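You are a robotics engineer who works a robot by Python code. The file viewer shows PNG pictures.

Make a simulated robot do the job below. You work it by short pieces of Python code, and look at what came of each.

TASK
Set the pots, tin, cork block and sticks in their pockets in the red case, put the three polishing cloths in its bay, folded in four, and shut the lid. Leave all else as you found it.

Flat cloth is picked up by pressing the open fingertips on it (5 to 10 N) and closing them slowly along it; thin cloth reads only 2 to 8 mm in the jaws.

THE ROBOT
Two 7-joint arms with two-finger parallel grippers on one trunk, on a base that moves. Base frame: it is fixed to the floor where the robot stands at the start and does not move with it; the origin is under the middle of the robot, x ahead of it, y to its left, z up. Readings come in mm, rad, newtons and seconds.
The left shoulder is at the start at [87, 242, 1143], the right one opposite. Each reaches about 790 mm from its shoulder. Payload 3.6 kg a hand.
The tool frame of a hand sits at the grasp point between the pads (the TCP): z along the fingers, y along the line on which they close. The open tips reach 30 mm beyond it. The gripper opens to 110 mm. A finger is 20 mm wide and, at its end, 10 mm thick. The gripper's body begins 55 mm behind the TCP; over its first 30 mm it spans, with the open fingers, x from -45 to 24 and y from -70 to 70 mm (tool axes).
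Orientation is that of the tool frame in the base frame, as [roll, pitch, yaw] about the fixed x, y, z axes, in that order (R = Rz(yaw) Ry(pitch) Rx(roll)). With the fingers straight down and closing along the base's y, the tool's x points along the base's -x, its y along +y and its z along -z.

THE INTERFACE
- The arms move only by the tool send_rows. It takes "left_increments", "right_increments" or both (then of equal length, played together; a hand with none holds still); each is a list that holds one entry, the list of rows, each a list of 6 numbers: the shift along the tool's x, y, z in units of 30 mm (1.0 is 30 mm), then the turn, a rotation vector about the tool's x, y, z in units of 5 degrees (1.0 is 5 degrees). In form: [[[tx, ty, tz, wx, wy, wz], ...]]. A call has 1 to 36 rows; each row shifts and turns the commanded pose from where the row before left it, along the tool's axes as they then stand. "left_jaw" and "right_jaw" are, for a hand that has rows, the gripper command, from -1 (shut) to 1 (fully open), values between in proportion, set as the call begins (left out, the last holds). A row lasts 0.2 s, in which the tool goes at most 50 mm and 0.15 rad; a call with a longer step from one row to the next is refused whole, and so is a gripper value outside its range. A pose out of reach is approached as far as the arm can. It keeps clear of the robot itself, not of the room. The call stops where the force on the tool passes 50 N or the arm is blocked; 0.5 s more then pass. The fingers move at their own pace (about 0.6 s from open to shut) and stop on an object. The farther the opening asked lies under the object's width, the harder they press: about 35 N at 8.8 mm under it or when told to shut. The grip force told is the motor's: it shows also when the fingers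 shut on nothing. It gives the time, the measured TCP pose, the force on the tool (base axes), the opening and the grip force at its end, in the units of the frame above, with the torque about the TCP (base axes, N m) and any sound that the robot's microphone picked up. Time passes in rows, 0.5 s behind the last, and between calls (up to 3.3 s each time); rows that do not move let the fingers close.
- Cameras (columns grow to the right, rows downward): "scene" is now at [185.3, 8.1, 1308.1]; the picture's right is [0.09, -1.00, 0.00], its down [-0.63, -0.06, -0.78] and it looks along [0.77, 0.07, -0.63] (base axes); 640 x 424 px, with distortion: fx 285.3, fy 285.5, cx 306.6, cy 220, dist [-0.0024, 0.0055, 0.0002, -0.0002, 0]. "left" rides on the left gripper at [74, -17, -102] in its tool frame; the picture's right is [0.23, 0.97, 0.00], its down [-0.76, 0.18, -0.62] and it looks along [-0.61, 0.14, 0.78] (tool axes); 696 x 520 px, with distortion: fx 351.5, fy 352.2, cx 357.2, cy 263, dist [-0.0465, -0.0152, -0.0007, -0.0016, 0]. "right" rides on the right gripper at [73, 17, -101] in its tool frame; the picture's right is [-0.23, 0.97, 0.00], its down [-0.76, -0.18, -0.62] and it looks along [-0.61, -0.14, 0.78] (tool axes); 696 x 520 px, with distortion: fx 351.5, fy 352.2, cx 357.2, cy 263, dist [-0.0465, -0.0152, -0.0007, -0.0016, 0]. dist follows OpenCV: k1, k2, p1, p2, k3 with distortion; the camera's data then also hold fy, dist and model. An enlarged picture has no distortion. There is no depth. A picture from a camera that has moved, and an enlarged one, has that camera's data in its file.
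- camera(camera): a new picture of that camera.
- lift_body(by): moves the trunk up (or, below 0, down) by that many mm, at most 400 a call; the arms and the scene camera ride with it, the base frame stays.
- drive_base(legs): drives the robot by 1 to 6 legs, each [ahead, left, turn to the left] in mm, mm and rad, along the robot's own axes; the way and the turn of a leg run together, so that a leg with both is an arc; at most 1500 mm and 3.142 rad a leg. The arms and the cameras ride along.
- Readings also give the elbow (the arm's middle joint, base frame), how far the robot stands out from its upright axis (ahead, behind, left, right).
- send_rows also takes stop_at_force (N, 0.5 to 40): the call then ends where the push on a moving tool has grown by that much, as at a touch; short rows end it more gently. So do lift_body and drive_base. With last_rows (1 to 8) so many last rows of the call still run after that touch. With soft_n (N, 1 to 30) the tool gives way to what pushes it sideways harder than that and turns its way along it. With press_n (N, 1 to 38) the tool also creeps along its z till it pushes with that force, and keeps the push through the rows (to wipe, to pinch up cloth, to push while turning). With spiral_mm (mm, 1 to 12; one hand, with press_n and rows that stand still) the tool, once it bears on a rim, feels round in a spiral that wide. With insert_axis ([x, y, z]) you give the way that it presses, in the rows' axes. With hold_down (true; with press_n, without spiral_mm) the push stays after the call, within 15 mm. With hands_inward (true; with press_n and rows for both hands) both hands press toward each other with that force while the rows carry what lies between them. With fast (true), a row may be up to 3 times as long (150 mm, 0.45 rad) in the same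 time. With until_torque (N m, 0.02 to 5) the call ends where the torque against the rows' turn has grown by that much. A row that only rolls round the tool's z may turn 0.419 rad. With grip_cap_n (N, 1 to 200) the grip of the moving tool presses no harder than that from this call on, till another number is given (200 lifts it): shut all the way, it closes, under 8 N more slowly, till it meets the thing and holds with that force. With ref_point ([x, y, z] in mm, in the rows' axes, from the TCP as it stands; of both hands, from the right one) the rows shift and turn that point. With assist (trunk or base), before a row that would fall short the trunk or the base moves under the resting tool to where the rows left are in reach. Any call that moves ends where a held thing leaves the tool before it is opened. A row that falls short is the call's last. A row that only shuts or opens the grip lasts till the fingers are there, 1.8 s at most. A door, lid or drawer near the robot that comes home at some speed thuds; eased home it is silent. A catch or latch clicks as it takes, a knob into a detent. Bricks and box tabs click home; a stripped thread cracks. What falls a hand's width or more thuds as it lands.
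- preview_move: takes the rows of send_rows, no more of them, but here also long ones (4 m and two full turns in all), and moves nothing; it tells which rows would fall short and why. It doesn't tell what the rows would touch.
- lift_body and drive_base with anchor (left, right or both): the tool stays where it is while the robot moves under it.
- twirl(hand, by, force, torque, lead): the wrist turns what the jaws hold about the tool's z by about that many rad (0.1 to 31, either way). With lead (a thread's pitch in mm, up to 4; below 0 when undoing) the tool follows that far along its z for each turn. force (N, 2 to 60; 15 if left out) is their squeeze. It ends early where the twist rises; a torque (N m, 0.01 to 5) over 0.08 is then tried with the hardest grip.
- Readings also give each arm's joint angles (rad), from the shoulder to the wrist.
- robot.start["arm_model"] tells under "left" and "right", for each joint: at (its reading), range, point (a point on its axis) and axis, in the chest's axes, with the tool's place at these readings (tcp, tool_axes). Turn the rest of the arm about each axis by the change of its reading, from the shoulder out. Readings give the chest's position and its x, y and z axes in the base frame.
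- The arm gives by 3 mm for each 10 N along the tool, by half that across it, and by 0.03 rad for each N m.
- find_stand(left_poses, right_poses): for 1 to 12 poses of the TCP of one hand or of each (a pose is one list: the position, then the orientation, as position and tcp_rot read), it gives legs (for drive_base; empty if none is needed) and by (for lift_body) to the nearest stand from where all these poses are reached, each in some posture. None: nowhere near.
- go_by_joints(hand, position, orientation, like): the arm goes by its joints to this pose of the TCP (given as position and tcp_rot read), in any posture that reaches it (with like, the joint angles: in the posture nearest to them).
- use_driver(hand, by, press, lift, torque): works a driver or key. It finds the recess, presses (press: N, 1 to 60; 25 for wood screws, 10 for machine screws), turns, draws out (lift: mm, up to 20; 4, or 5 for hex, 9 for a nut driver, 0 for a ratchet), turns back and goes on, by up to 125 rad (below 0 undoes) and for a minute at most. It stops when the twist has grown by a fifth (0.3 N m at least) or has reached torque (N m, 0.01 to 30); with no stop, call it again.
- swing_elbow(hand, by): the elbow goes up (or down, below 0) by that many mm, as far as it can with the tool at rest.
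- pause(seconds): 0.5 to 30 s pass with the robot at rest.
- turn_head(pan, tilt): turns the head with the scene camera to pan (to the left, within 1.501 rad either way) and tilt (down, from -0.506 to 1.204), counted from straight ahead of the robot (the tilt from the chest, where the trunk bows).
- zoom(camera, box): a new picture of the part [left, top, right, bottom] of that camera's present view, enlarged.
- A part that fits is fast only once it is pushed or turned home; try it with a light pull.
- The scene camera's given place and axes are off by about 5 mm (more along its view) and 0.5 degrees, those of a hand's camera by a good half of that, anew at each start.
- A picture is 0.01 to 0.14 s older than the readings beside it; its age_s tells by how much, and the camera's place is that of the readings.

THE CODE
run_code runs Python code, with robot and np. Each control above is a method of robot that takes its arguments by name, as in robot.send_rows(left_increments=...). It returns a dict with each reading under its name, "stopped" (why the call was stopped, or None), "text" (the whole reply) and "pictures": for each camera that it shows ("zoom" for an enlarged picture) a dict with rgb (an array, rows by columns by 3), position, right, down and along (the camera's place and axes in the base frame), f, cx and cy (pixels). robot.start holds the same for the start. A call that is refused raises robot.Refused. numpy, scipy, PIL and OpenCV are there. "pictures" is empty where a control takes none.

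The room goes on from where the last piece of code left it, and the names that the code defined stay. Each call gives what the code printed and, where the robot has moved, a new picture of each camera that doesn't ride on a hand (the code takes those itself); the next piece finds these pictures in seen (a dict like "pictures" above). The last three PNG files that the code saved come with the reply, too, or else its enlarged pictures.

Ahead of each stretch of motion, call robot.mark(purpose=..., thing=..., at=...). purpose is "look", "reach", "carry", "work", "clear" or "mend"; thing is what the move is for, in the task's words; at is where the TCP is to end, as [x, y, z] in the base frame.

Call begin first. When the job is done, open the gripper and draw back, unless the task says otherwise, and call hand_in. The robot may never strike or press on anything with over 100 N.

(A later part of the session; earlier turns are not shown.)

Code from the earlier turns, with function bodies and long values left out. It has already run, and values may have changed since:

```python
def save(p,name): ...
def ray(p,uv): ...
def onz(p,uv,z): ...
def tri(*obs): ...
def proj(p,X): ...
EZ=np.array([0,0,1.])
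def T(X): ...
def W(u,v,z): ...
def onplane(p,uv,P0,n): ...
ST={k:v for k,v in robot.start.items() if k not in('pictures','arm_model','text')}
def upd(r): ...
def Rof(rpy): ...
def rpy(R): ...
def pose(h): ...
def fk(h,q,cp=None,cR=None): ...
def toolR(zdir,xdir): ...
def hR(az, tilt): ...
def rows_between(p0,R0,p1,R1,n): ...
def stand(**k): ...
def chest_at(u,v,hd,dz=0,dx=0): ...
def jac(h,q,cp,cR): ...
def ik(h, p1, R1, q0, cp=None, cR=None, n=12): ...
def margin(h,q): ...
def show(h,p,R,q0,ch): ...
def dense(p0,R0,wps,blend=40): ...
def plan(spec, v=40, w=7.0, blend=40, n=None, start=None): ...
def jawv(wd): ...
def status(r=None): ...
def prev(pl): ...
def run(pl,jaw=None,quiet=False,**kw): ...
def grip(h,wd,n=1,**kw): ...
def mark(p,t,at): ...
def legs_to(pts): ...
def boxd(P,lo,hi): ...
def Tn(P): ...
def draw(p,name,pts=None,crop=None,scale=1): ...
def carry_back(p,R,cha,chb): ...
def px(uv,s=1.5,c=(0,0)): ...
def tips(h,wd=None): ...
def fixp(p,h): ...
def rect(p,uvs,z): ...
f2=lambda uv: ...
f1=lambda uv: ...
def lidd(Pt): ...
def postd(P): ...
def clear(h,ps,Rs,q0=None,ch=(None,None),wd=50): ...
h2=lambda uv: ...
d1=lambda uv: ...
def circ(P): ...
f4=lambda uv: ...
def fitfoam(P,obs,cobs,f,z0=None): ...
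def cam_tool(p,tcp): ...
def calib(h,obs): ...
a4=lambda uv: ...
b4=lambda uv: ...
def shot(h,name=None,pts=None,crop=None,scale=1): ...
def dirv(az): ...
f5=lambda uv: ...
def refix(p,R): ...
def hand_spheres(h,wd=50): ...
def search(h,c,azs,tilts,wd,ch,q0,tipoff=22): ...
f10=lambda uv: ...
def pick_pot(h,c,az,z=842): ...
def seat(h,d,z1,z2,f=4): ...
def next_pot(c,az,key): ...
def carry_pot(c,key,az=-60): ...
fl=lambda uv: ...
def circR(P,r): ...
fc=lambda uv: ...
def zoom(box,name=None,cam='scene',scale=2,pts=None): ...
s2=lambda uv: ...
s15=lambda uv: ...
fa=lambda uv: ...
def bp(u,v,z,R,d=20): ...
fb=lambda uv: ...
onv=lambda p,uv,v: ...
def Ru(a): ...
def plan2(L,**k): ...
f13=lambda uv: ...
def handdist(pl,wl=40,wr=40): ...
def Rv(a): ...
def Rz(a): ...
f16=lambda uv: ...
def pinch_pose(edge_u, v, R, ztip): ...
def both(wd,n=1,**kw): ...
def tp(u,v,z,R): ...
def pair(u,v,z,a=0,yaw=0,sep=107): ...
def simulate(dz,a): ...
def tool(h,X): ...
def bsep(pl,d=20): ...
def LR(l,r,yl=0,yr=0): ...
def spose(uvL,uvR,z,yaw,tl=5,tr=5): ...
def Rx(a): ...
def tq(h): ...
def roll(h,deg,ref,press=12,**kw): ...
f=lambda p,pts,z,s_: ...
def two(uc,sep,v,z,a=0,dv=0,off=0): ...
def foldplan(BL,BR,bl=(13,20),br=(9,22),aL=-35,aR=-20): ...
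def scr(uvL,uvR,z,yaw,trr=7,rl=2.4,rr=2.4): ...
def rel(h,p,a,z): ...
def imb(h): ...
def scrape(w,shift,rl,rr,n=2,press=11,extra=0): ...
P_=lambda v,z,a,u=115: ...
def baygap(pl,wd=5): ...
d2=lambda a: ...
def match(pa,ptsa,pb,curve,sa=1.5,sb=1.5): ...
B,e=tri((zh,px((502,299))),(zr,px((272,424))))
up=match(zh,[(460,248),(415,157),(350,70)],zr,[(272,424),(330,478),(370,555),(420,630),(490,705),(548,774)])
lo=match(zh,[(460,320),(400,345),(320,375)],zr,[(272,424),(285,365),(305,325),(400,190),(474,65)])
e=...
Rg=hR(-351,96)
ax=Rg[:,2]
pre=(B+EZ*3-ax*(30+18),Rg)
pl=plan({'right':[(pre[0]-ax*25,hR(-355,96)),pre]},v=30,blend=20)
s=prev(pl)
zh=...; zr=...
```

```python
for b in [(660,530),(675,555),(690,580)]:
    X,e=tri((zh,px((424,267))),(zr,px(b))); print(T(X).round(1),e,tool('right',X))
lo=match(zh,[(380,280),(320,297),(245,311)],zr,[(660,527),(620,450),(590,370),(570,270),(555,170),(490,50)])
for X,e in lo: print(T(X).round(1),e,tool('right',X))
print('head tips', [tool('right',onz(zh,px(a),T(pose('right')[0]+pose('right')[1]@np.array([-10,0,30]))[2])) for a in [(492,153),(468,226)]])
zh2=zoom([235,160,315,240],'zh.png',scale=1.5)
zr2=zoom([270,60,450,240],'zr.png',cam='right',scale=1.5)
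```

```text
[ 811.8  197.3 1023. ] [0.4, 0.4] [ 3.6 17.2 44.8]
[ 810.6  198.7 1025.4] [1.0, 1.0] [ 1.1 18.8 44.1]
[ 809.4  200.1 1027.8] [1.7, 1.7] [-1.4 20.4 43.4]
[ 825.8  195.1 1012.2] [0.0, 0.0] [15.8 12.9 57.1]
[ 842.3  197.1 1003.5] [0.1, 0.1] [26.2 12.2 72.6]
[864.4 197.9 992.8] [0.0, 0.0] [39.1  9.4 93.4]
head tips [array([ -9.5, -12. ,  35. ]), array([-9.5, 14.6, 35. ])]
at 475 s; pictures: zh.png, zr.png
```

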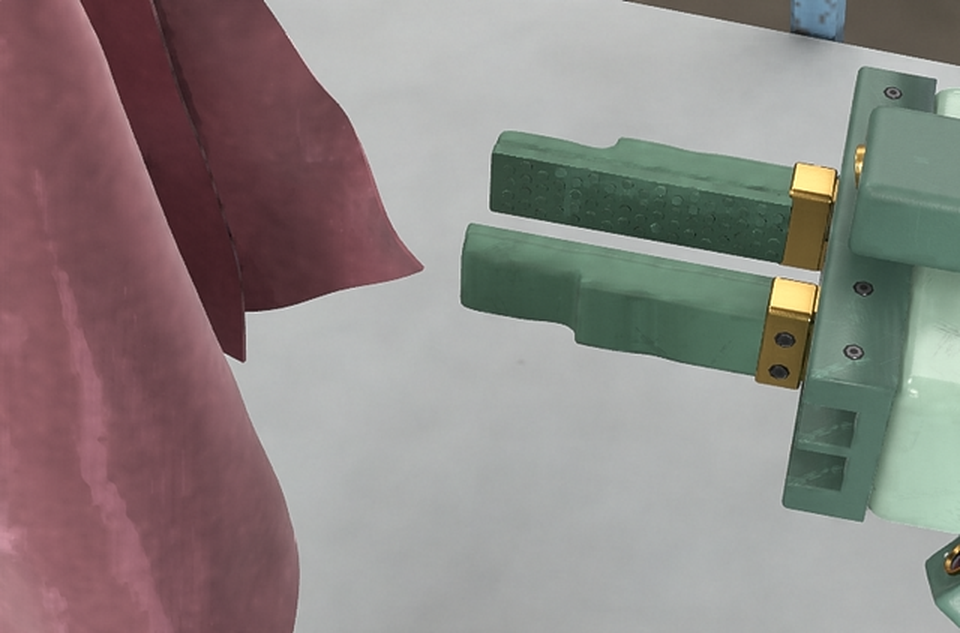

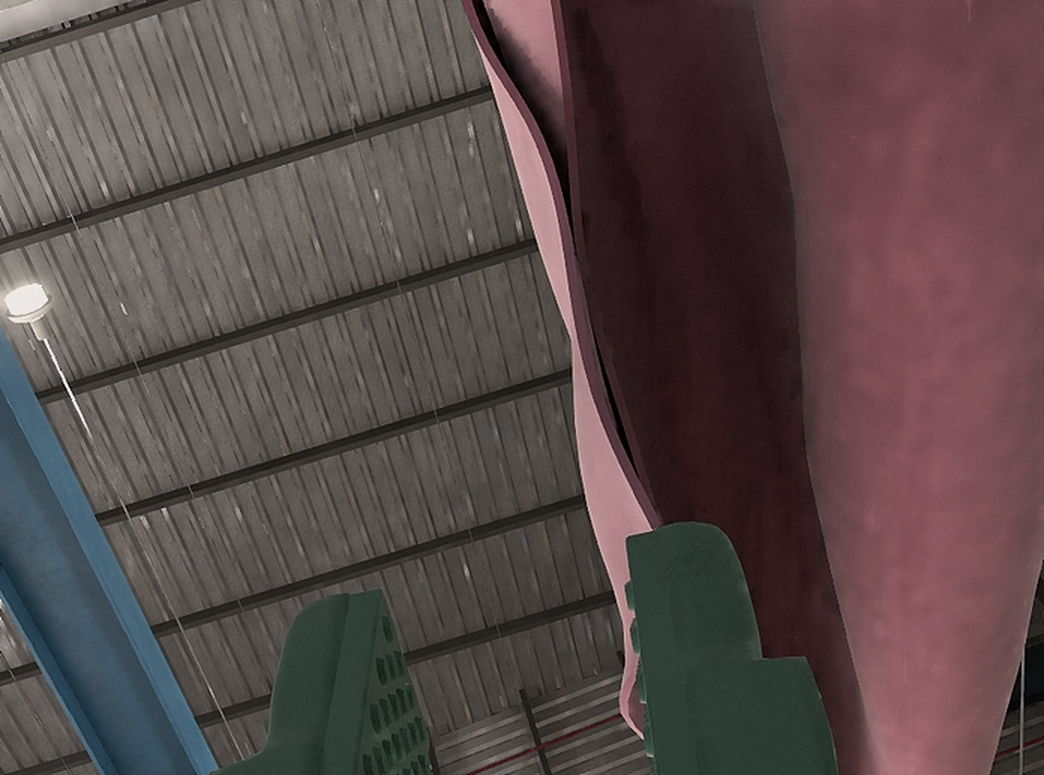

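```python
p,R=pose('right'); Bh=p+R@np.array([2.5,17,41])
Rg=hR(-358,96)
g=(Bh-Rg@np.array([5,2,8]),Rg); g0=(g[0]-Rg[:,2]*29,Rg)
pl=plan({'right':[g0,g]},v=14,blend=5)
s=prev(pl); print(s,len(pl['right']['rows']),[tool('right',x).tolist() for x in pl['right']['p']])
assert s.startswith('every')
run(pl)
zh=zoom([235,160,315,240],'zh.png',scale=1.5)
zr=zoom([270,60,450,240],'zr.png',cam='right',scale=1.5)
```

```text
every row is in reach 5 [[0.0, 0.0, 0.0], [-0.8, 6.3, 1.3], [-2.3, 17.6, 4.3], [-2.5, 18.2, 15.7], [-2.5, 16.7, 27.5], [-2.5, 16.1, 32.8]]
left T [ 865.9  245.1 1270.6] F [-0.3, -0.5, 0.2] w 11.6 g 19.7 q [2.52, 0.76, -2.02, 1.81, 2.67, -2.13, 2.67] elb [1036.  464. 1424.]
right T [ 799.8  194.2 1026.6] F [-0.7, 2.0, 1.1] w 24.1 g 0.0 q [0.8, -0.21, -0.68, 0.9, -1.46, 1.11, 1.2] elb [ 440.  421. 1033.]
base [595. 689.] -89.9 chest [1007.5, 819.2, 1249.5]
>> right joints allow a turn about the tool's z of: [1.745, -4.189]
at 477 s; pictures: scene, zh.png, zr.png
```

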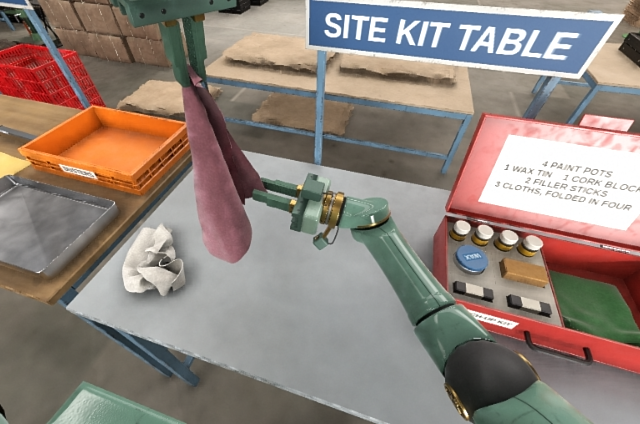

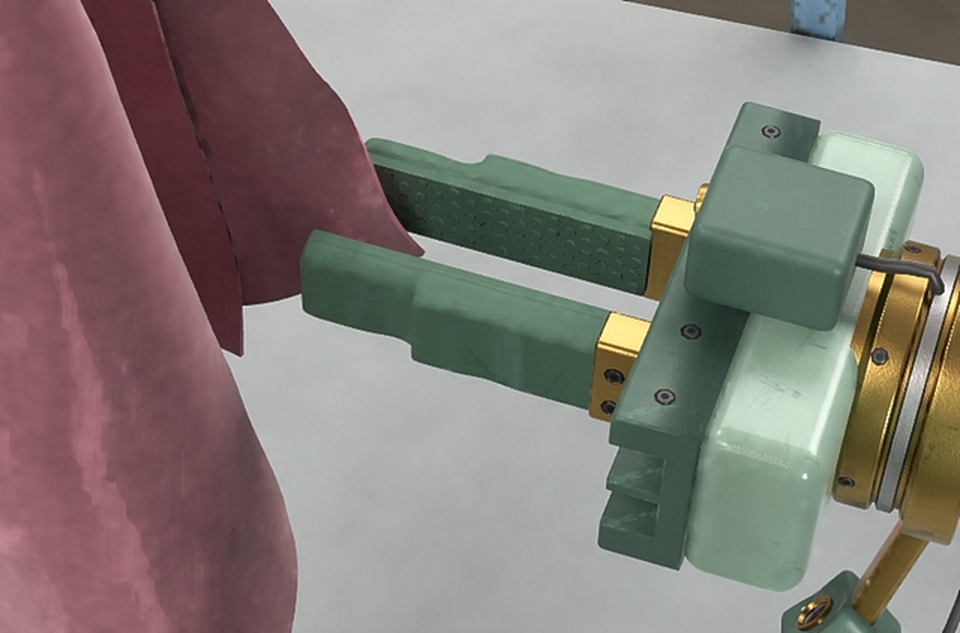

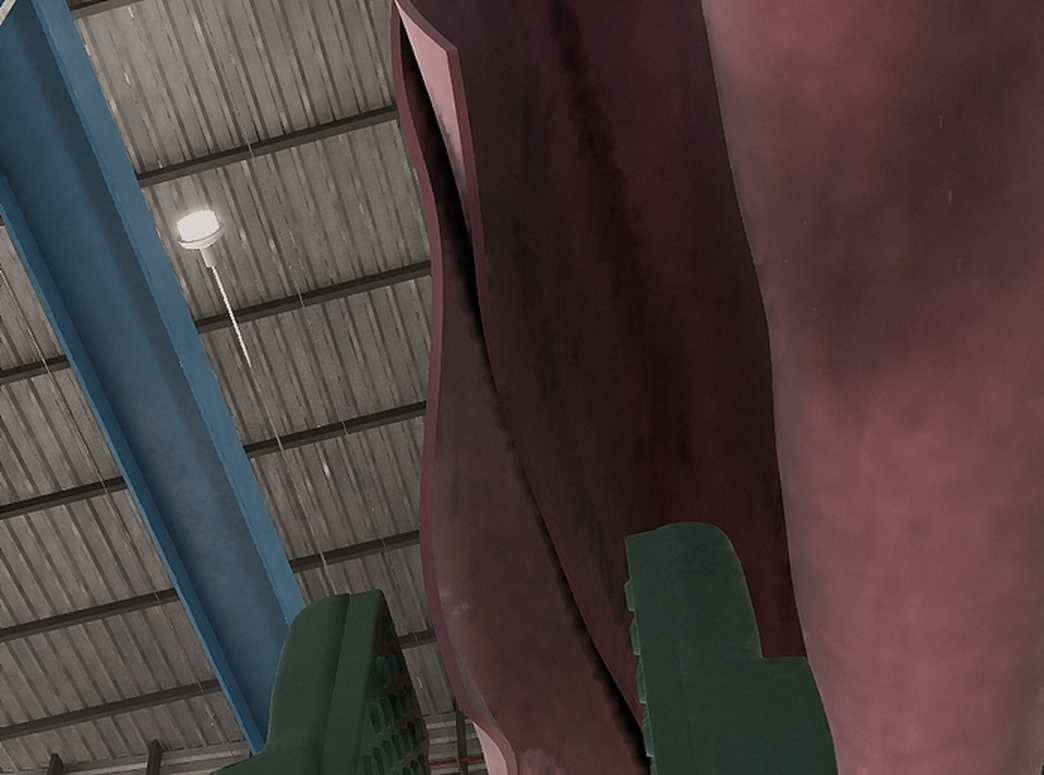

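```python
X,e=tri((zh,px((425,254))),(zr,px((464,712)))); print(T(X).round(1),e,tool('right',X))
p,R=pose('right')
for a in [(425,254),(385,200),(365,145),(302,292),(245,305)]:
    o,d=ray(zh,px(a)); n=R[:,1]; t=((p-n*2)-o)@n/(d@n); print(a,tool('right',o+d*t))
print('head tips', [tool('right',onz(zh,px(a),T(p+R@np.array([-10,0,30]))[2])) for a in [(315,230)]])
```

```text
[ 813.2  191.4 1022.8] [1.5, 1.5] [ 5.2 -3.3 12.8]
(425, 254) [ 5.7 -2.  13.3]
(385, 200) [-8.7 -2.  23.4]
(365, 145) [-24.7  -2.   28.1]
(302, 292) [31.3 -2.  46.2]
(245, 305) [42.1 -2.  62.2]
head tips [array([-9.5, 14.2, 34.6])]
at 477 s; pictures: none, as the robot has not moved
```

```python
r=upd(robot.send_rows(right_increments=[[[0,-2/30,3/30,0,0,0],[0]*6,[0]*6,[0]*6]],right_jaw=-1,grip_cap_n=25))
print(ST['right_gripper_width'],ST['right_finger_force'])
assert ST['right_gripper_width']>0.8
RL=hR(-180,12); RR=hR(-360,26)
S=two(684,246,285,1114,off=-10)
wl=[bp(850,252,1232,hR(-80,14)),bp(828,268,1180,hR(-130,13)),S[0]]
wr=[bp(745,222,1062,hR(-359,73)),bp(655,255,1095,hR(-360,49)),S[1]]
pl=plan({'left':wl,'right':wr},v=32,w=7.5,blend=40)
s=prev(pl); print(s,len(pl['left']['rows']),handdist(pl,12,5),bsep(pl))
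for h in pl: clear(h,pl[h]['p'],pl[h]['R'],wd=12)
zh=zoom([235,160,315,240],'zh.png',scale=1.5)
```

```text
2.0 33.8
every row is in reach 21 159 [232. 228. 222. 217. 213. 208. 204. 200. 196. 193. 190. 188. 188. 190.
 192. 197. 203. 211. 219. 230. 241. 246.]
left lid/hand 478 lid/arm 530 case 422 table 297 post 409 | J5 margin 0.19 err 0
right lid/hand 221 lid/arm 227 case 158 table 109 post 339 | J2 margin 0.18 err 0
at 478 s; pictures: scene, zh.png
```

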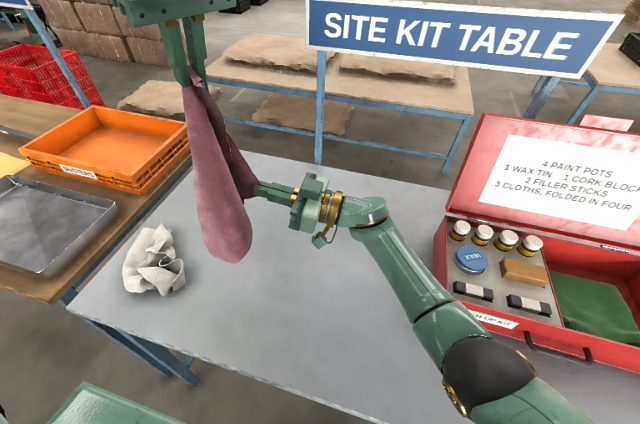

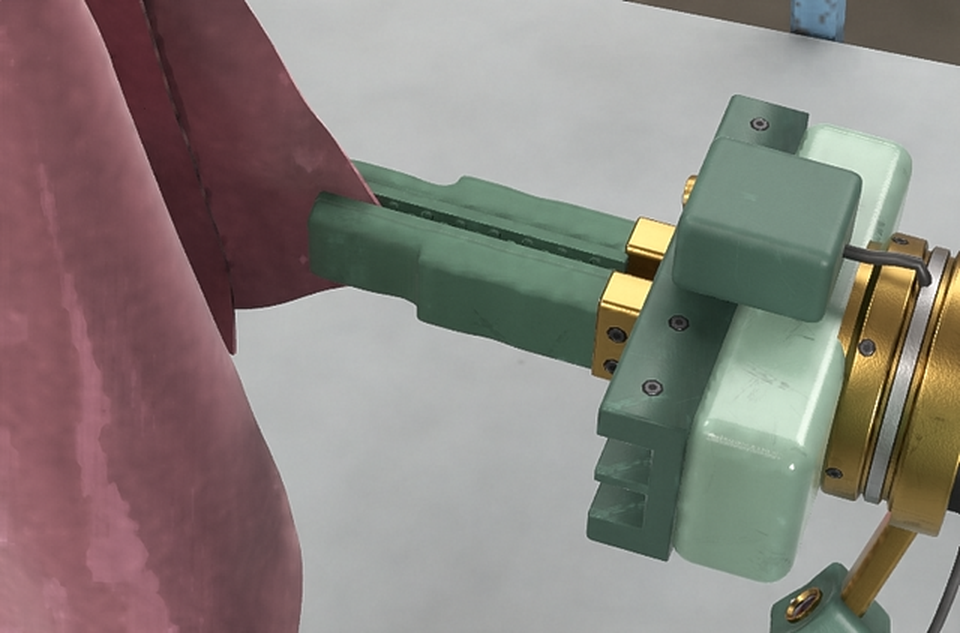

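```python
mark('work','pink polishing cloth',S[1][0])
run(pl)
zh=zoom([170,80,470,380],'zh.png',scale=2)
```

```text
left T [ 810.7  284.5 1123.6] F [-0.9, 0.0, 0.3] w 11.6 g 20.2 q [1.61, 1.0, -1.29, 2.08, 2.39, -1.95, 0.17] elb [1087.  441. 1246.]
right T [ 552.3  285.1 1132.4] F [-0.6, 1.5, 0.6] w 2.0 g 21.0 q [1.45, 0.58, -1.13, 2.02, -2.09, 1.8, 2.42] elb [ 209.  359. 1202.]
base [595. 689.] -89.8 chest [1007.1, 819.4, 1250.6]
>> left joints allow a turn about the tool's z of: [3.84, -3.491]
>> right joints allow a turn about the tool's z of: [1.047, -5.411]
at 483 s; pictures: scene, zh.png
```

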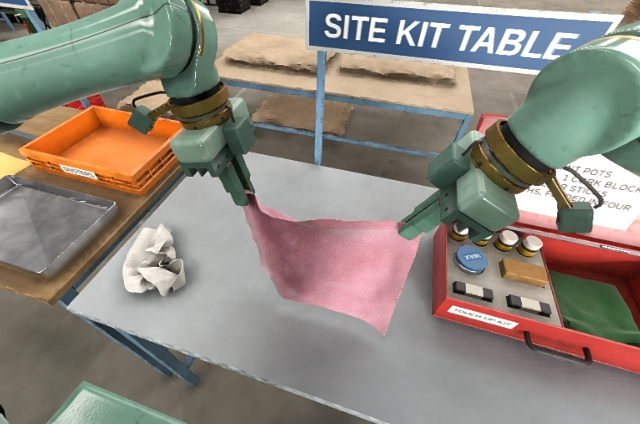

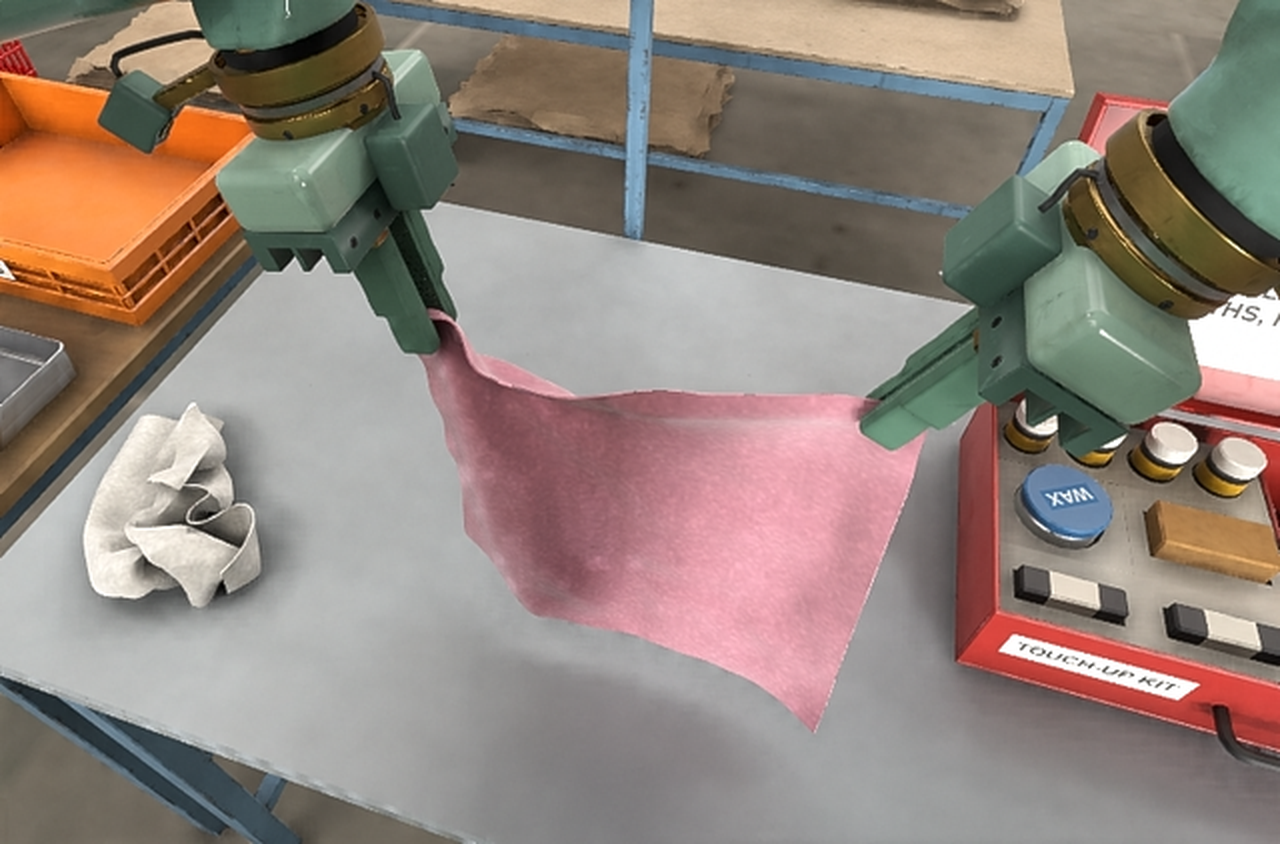

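```python
zl=zoom([150,0,570,320],'zl.png',cam='left',scale=1.5)
zr=zoom([150,0,570,320],'zr.png',cam='right',scale=1.5)
zh=zoom([225,160,435,345],'zh.png',scale=1.5)
```

```text
at 485 s; pictures: zl.png, zr.png, zh.png
```

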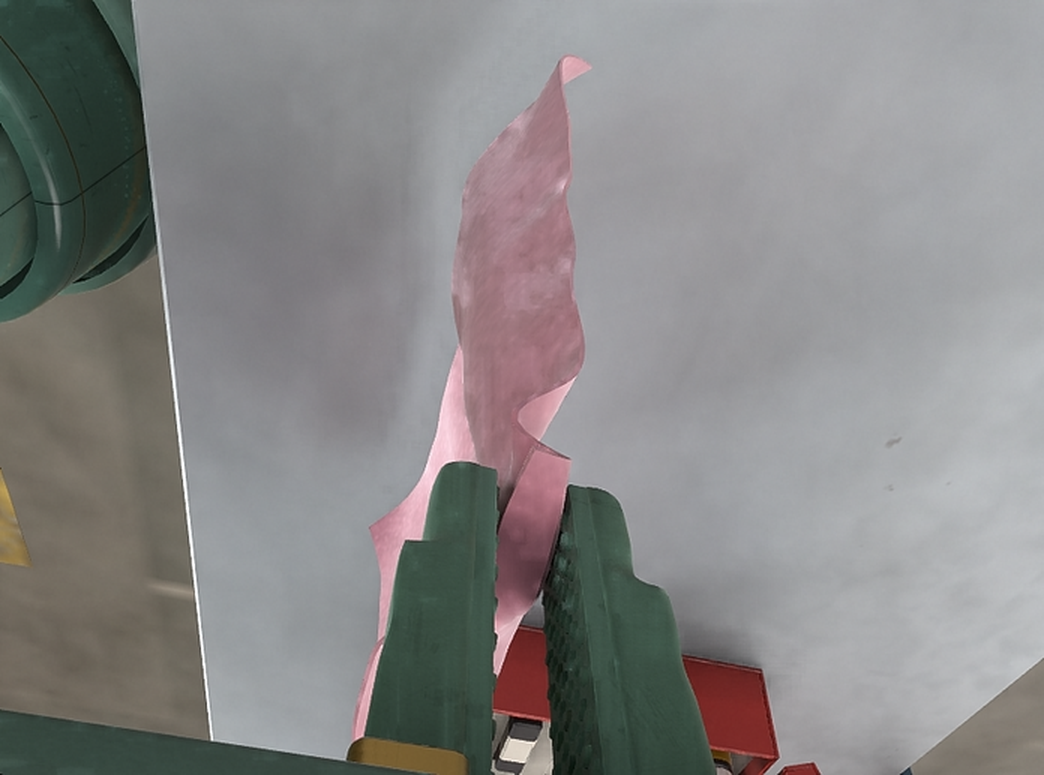

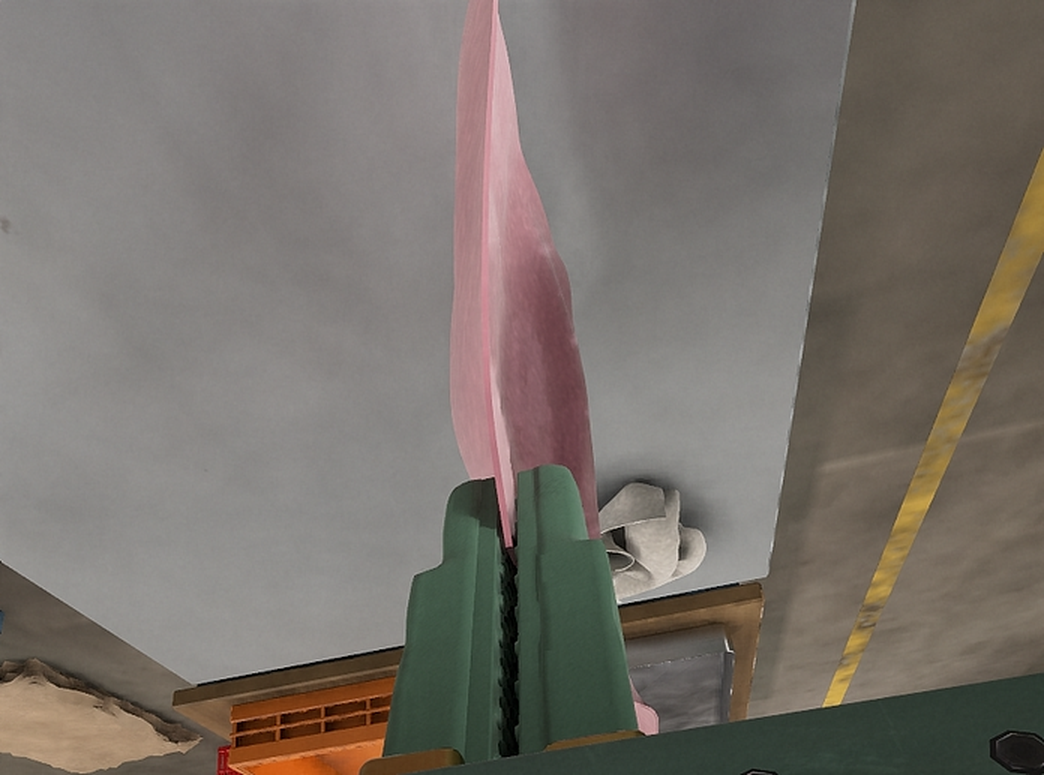

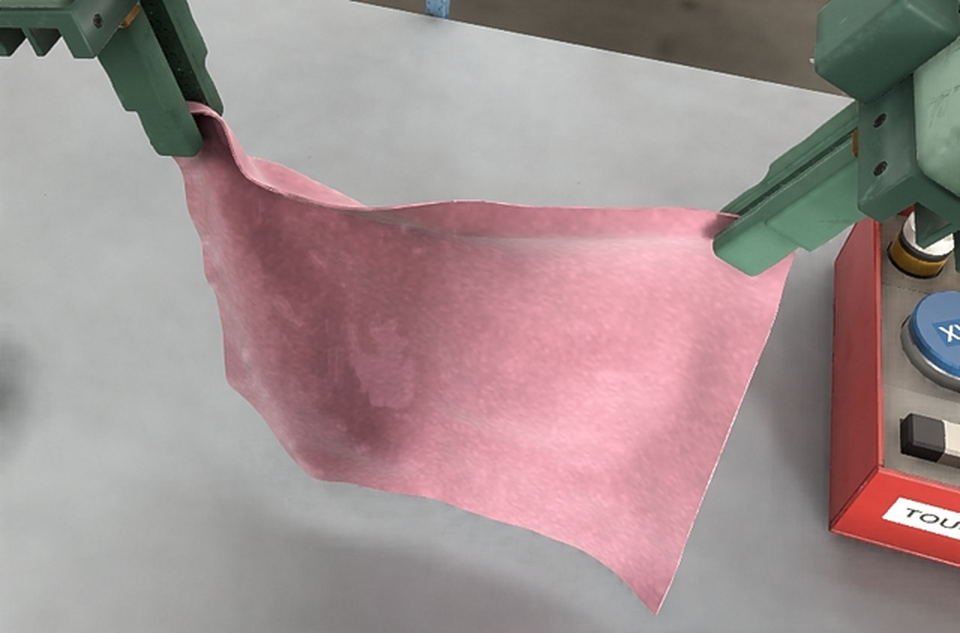

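```python
S=two(684,260,285,1100,off=-8)
pl=plan2([S],v=8)
s=prev(pl); assert s.startswith('every')
run(pl)
zl=zoom([150,0,570,320],'zl.png',cam='left',scale=1.5)
zh=zoom([225,160,435,345],'zh.png',scale=1.5)
```

```text
left T [ 818.3  285.  1111.9] F [-1.1, 0.2, 0.0] w 11.6 g 20.2 q [1.58, 1.02, -1.29, 2.1, 2.35, -1.93, 0.14] elb [1091.  446. 1240.]
right T [ 545.   285.4 1117.4] F [-0.6, 1.4, 1.0] w 2.0 g 20.9 q [1.41, 0.61, -1.14, 2.05, -2.1, 1.77, 2.42] elb [ 200.  366. 1193.]
base [595. 689.] -89.9 chest [1007.3, 819.5, 1250.6]
>> left joints allow a turn about the tool's z of: [3.84, -3.491]
>> right joints allow a turn about the tool's z of: [1.047, -5.411]
at 487 s; pictures: scene, zl.png, zh.png
```

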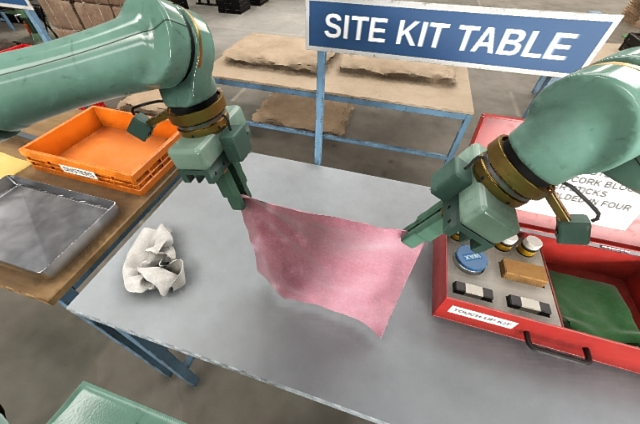

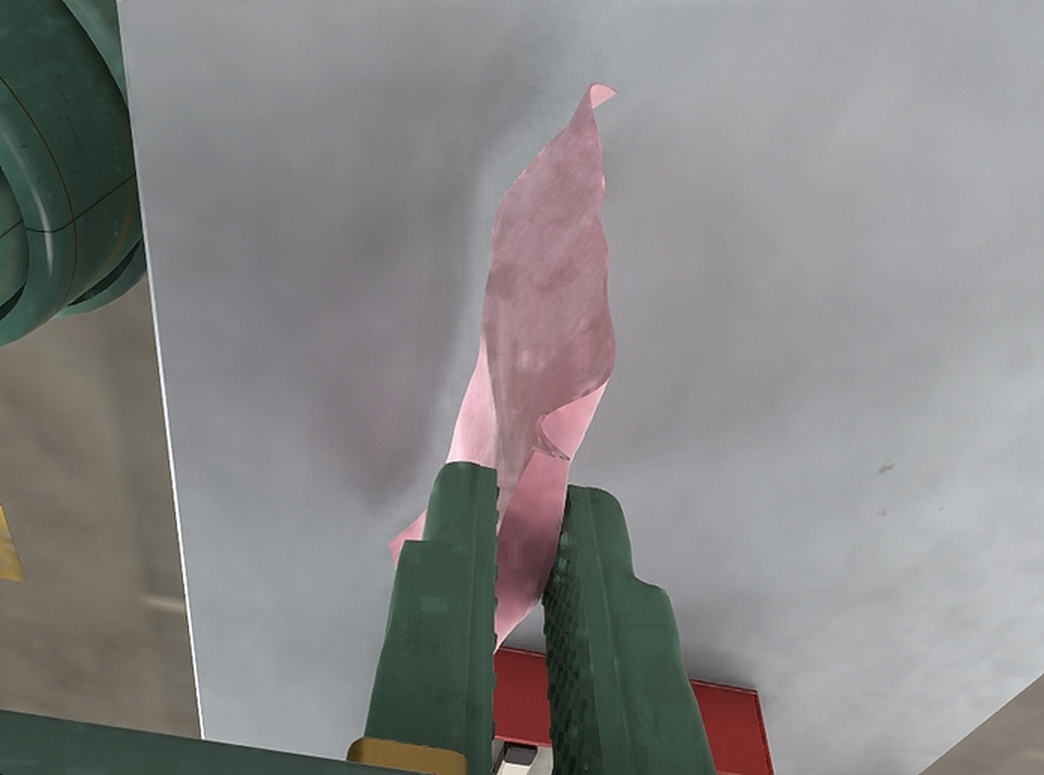

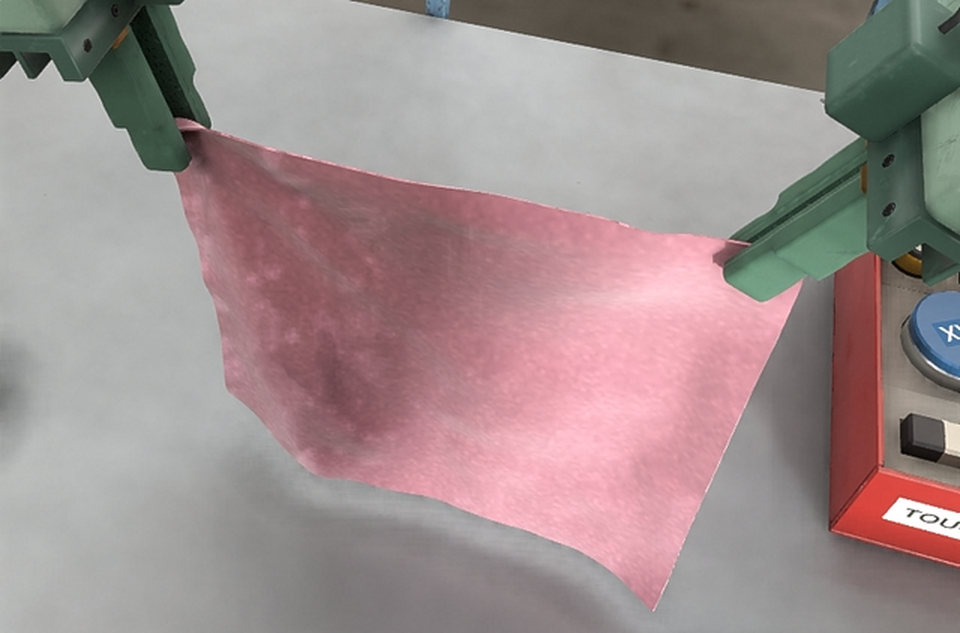

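```python
L=[two(684,260,v,z,off=-8) for v,z in [(350,1092),(330,1075),(262,1058),(226,1030),(140,940)]]
pl=plan2(L,v=24,blend=15)
s=prev(pl); print(s,len(pl['left']['rows'])); assert s.startswith('every')
for h in pl: clear(h,pl[h]['p'],pl[h]['R'],wd=12)
mark('work','pink polishing cloth',L[-1][0][0])
run(pl)
zh=zoom([210,150,430,350],'zh.png',scale=2)
```

```text
every row is in reach 15
left lid/hand 385 lid/arm 416 case 368 table 125 post 314 | J4 margin 0.19 err 0
right lid/hand 129 lid/arm 161 case 112 table 132 post 280 | J4 margin 0.25 err 0
left T [817.6 140.  952.9] F [-0.9, 0.3, 0.0] w 11.6 g 19.6 q [1.26, 0.65, -1.26, 1.35, 1.95, -1.71, -0.42] elb [1009.  387. 1154.]
right T [545.8 140.5 958.1] F [-0.8, 1.2, 0.8] w 2.0 g 20.8 q [1.25, 0.38, -1.26, 1.28, -2.11, 1.5, 1.92] elb [ 267.  354. 1135.]
base [595. 689.] -89.9 chest [1007.2, 819.2, 1250.6]
>> left joints allow a turn about the tool's z of: [2.618, -3.84]
>> right joints allow a turn about the tool's z of: [1.396, -4.887]
at 492 s; pictures: scene, zh.png
```

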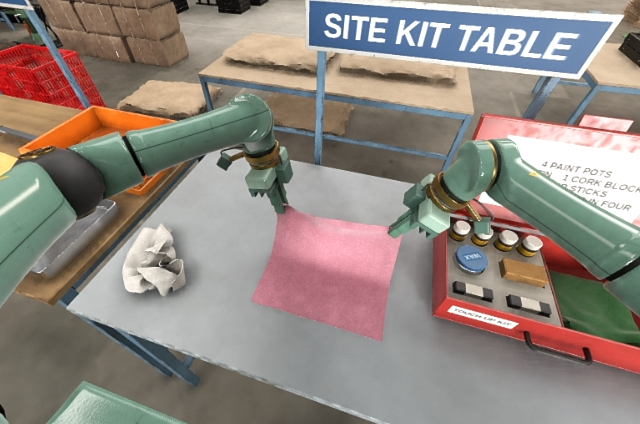

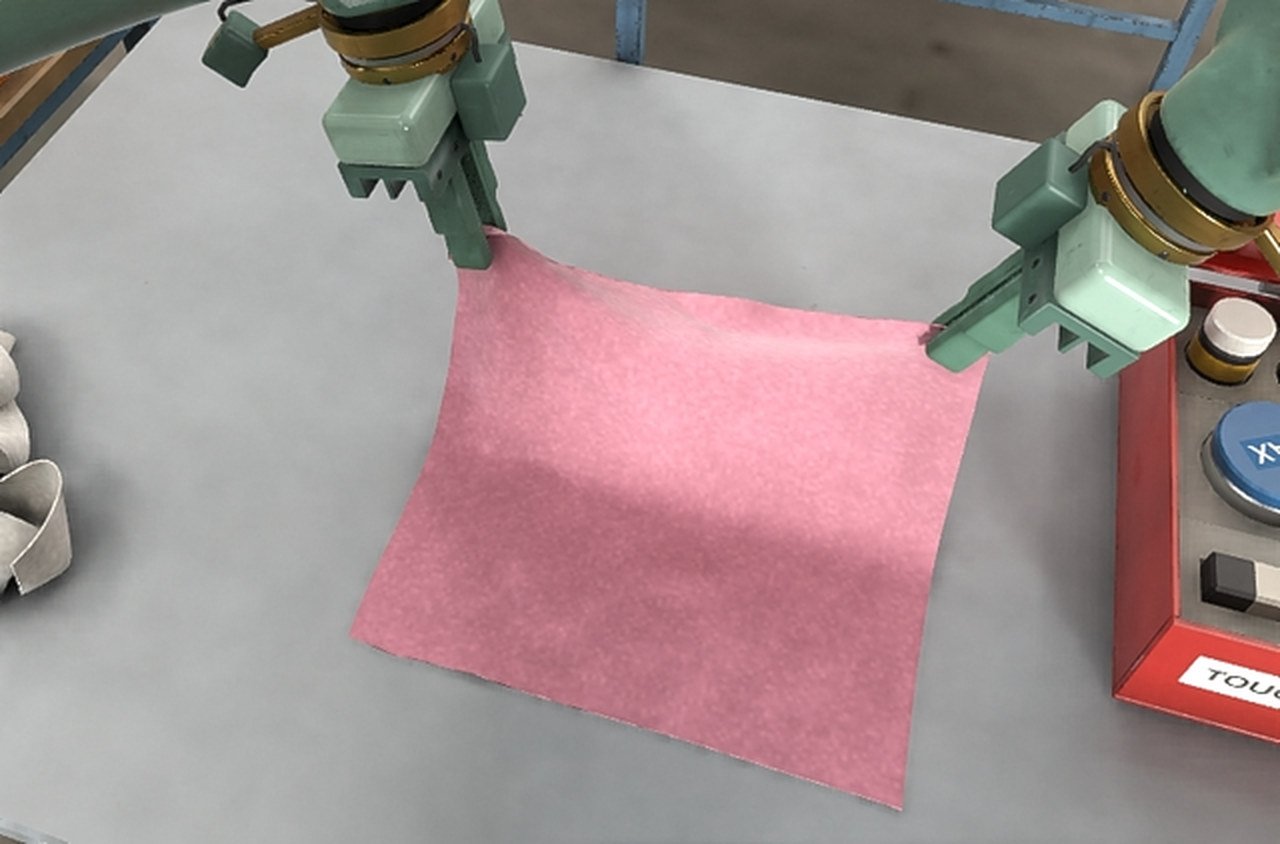

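```python
cs=f(zh,[(350,634),(902,809),(425,470),(932,570)],799,2); print(cs)
za=zoom([255,185,315,235],'za.png',scale=1.5)
zb=zoom([365,205,425,255],'zb.png',scale=1.5)
zr=zoom([270,60,450,240],'zr.png',cam='right',scale=1.5)
```

```text
[[828, 317], [535, 320], [829, 209], [536, 186]]
at 492 s; pictures: za.png, zb.png, zr.png
```

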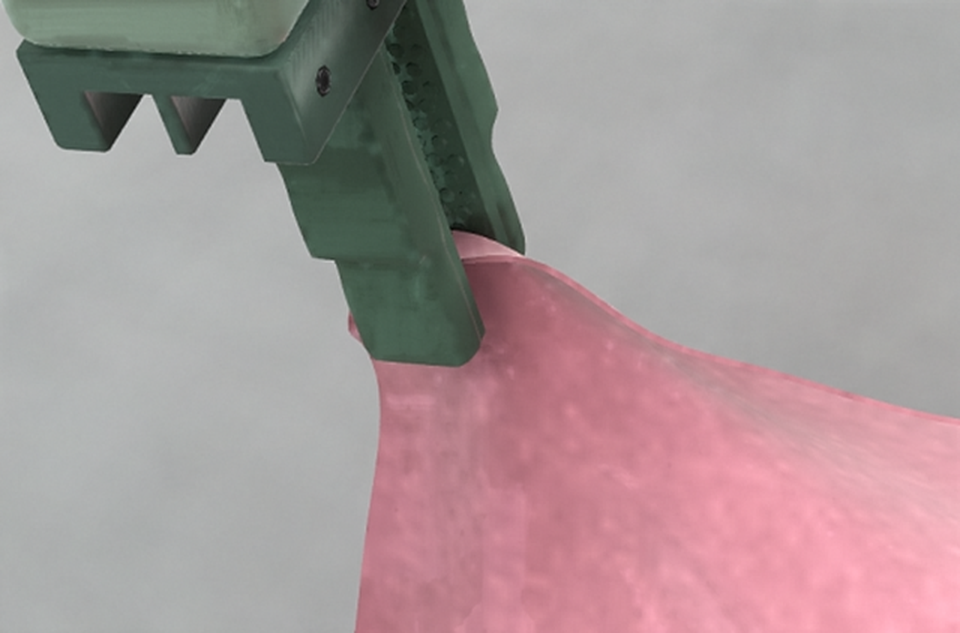

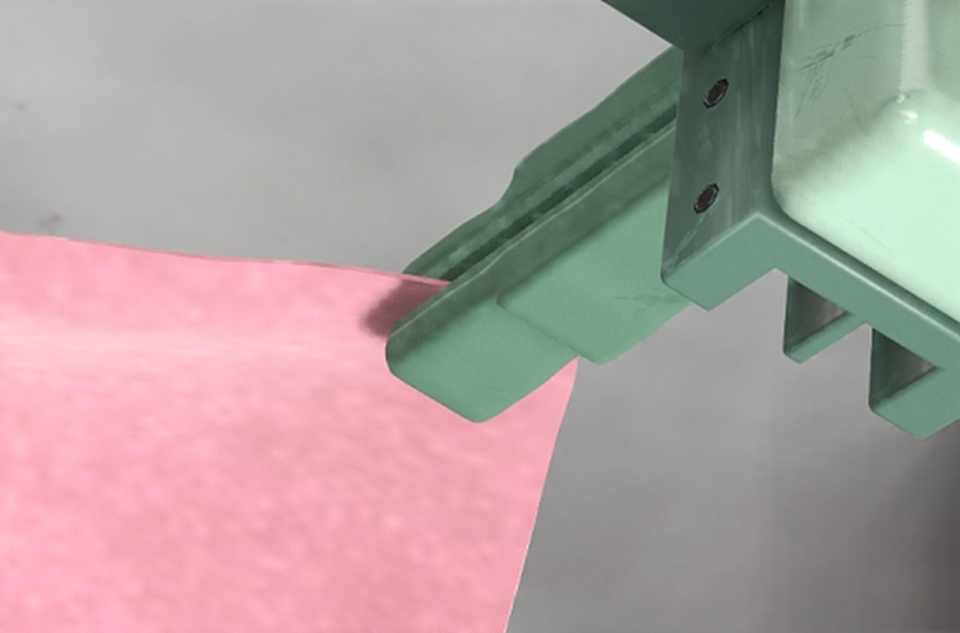

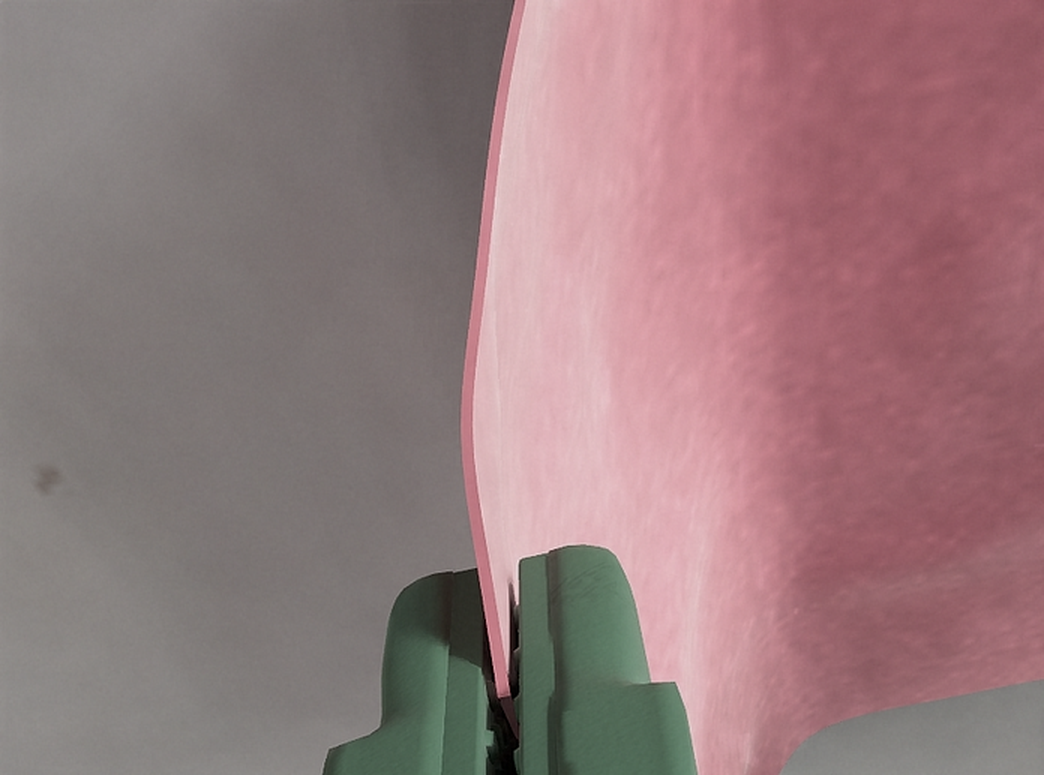

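```python
def ony(h,pic,a,y,s=1.5):
    p,R=pose(h); o,d=ray(pic,px(a,s)); n=R[:,1]; t=((p+n*y)-o)@n/(d@n); return o+d*t
p,R=pose('right')
print('finger',[tool('right',ony('right',zb,a,10)) for a in [(388,368),(480,421)]])
print('cloth',[(tool('right',ony('right',zb,a,0)),T(ony('right',zb,a,0)).round()) for a in [(577,360),(545,490),(450,283),(330,265)]])
print('rcam corner',tool('right',ony('right',zr,(503,696),0)))
print('bp',T(p+R[:,2]*20))
p,R=pose('left')
print('Lfinger',[tool('left',ony('left',za,a,-15)) for a in [(373,359),(465,366)]])
print('Lcloth',[(tool('left',ony('left',za,a,0)),T(ony('left',za,a,0)).round()) for a in [(380,420),(360,600),(500,258)]])
print('bp',T(p+R[:,2]*20))
```

```text
finger [array([-12.7,  10. ,  33. ]), array([ 5.7, 10. , 32.8])]
cloth [(array([13.2,  0. , 19.2]), array([542., 140., 935.])), (array([31.2,  0. , 48.9]), array([539., 140., 900.])), (array([-12.7,   0. ,  19. ]), array([566., 141., 947.])), (array([-28.9,   0. ,  29.2]), array([585., 141., 944.]))]
rcam corner [ 9.  -0.   6.7]
bp [554.55 140.48 940.11]
Lfinger [array([  8.5, -15. ,  29.9]), array([ -9.9, -15. ,  29.8])]
Lcloth [(array([23.3, -0. , 62.6]), array([827., 140., 887.])), (array([ 44.6,  -0. , 117.2]), array([836., 140., 829.])), (array([-14.6,  -0. ,  17.1]), array([800., 140., 939.]))]
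bp [813.33 140.08 933.36]
at 492 s; pictures: none, as the robot has not moved
```

```python
BL=np.array(cs[0],float)-[4,0]; BR=np.array(cs[1],float)-[4,0]
wp=foldplan(BL,BR,bl=(16,19),br=(18,20))
pl=plan2(wp,v=24,blend=20)
s=prev(pl); print(s,bsep(pl))
for h in pl: clear(h,pl[h]['p'],pl[h]['R'],wd=12)
assert s.startswith('every')
mark('work','pink polishing cloth',wp[-1][0][0])
run(pl)
z1=zoom([230,200,410,360],'z1.png',scale=2)
zr=zoom([150,0,570,320],'zr.png',cam='right',scale=1.5)
```

```text
every row is in reach [259. 259. 259. 259. 259. 259. 259. 259. 259. 259. 259.]
left lid/hand 385 lid/arm 416 case 356 table 12 post 314 | J4 margin 0.35 err 0
right lid/hand 130 lid/arm 161 case 67 table 13 post 281 | J5 margin -0.02 err 0
left T [811.6 309.3 839.7] F [-1.0, -0.4, 0.6] w 11.6 g 19.8 q [0.57, 1.03, -1.3, 2.15, 0.44, -1.06, 0.06] elb [1094.  543. 1089.]
right T [540.4 306.  841.1] F [-0.8, 1.1, 0.8] w 2.0 g 21.2 q [0.94, 0.67, -1.6, 1.98, -2.86, 1.02, 2.74] elb [ 185.  436. 1075.]
base [595. 689.] -89.9 chest [1007.4, 819.6, 1250.6]
>> left joints allow a turn about the tool's z of: [3.84, -4.189]
>> right joints allow a turn about the tool's z of: [0.349, -5.934]
at 495 s; pictures: scene, z1.png, zr.png
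```

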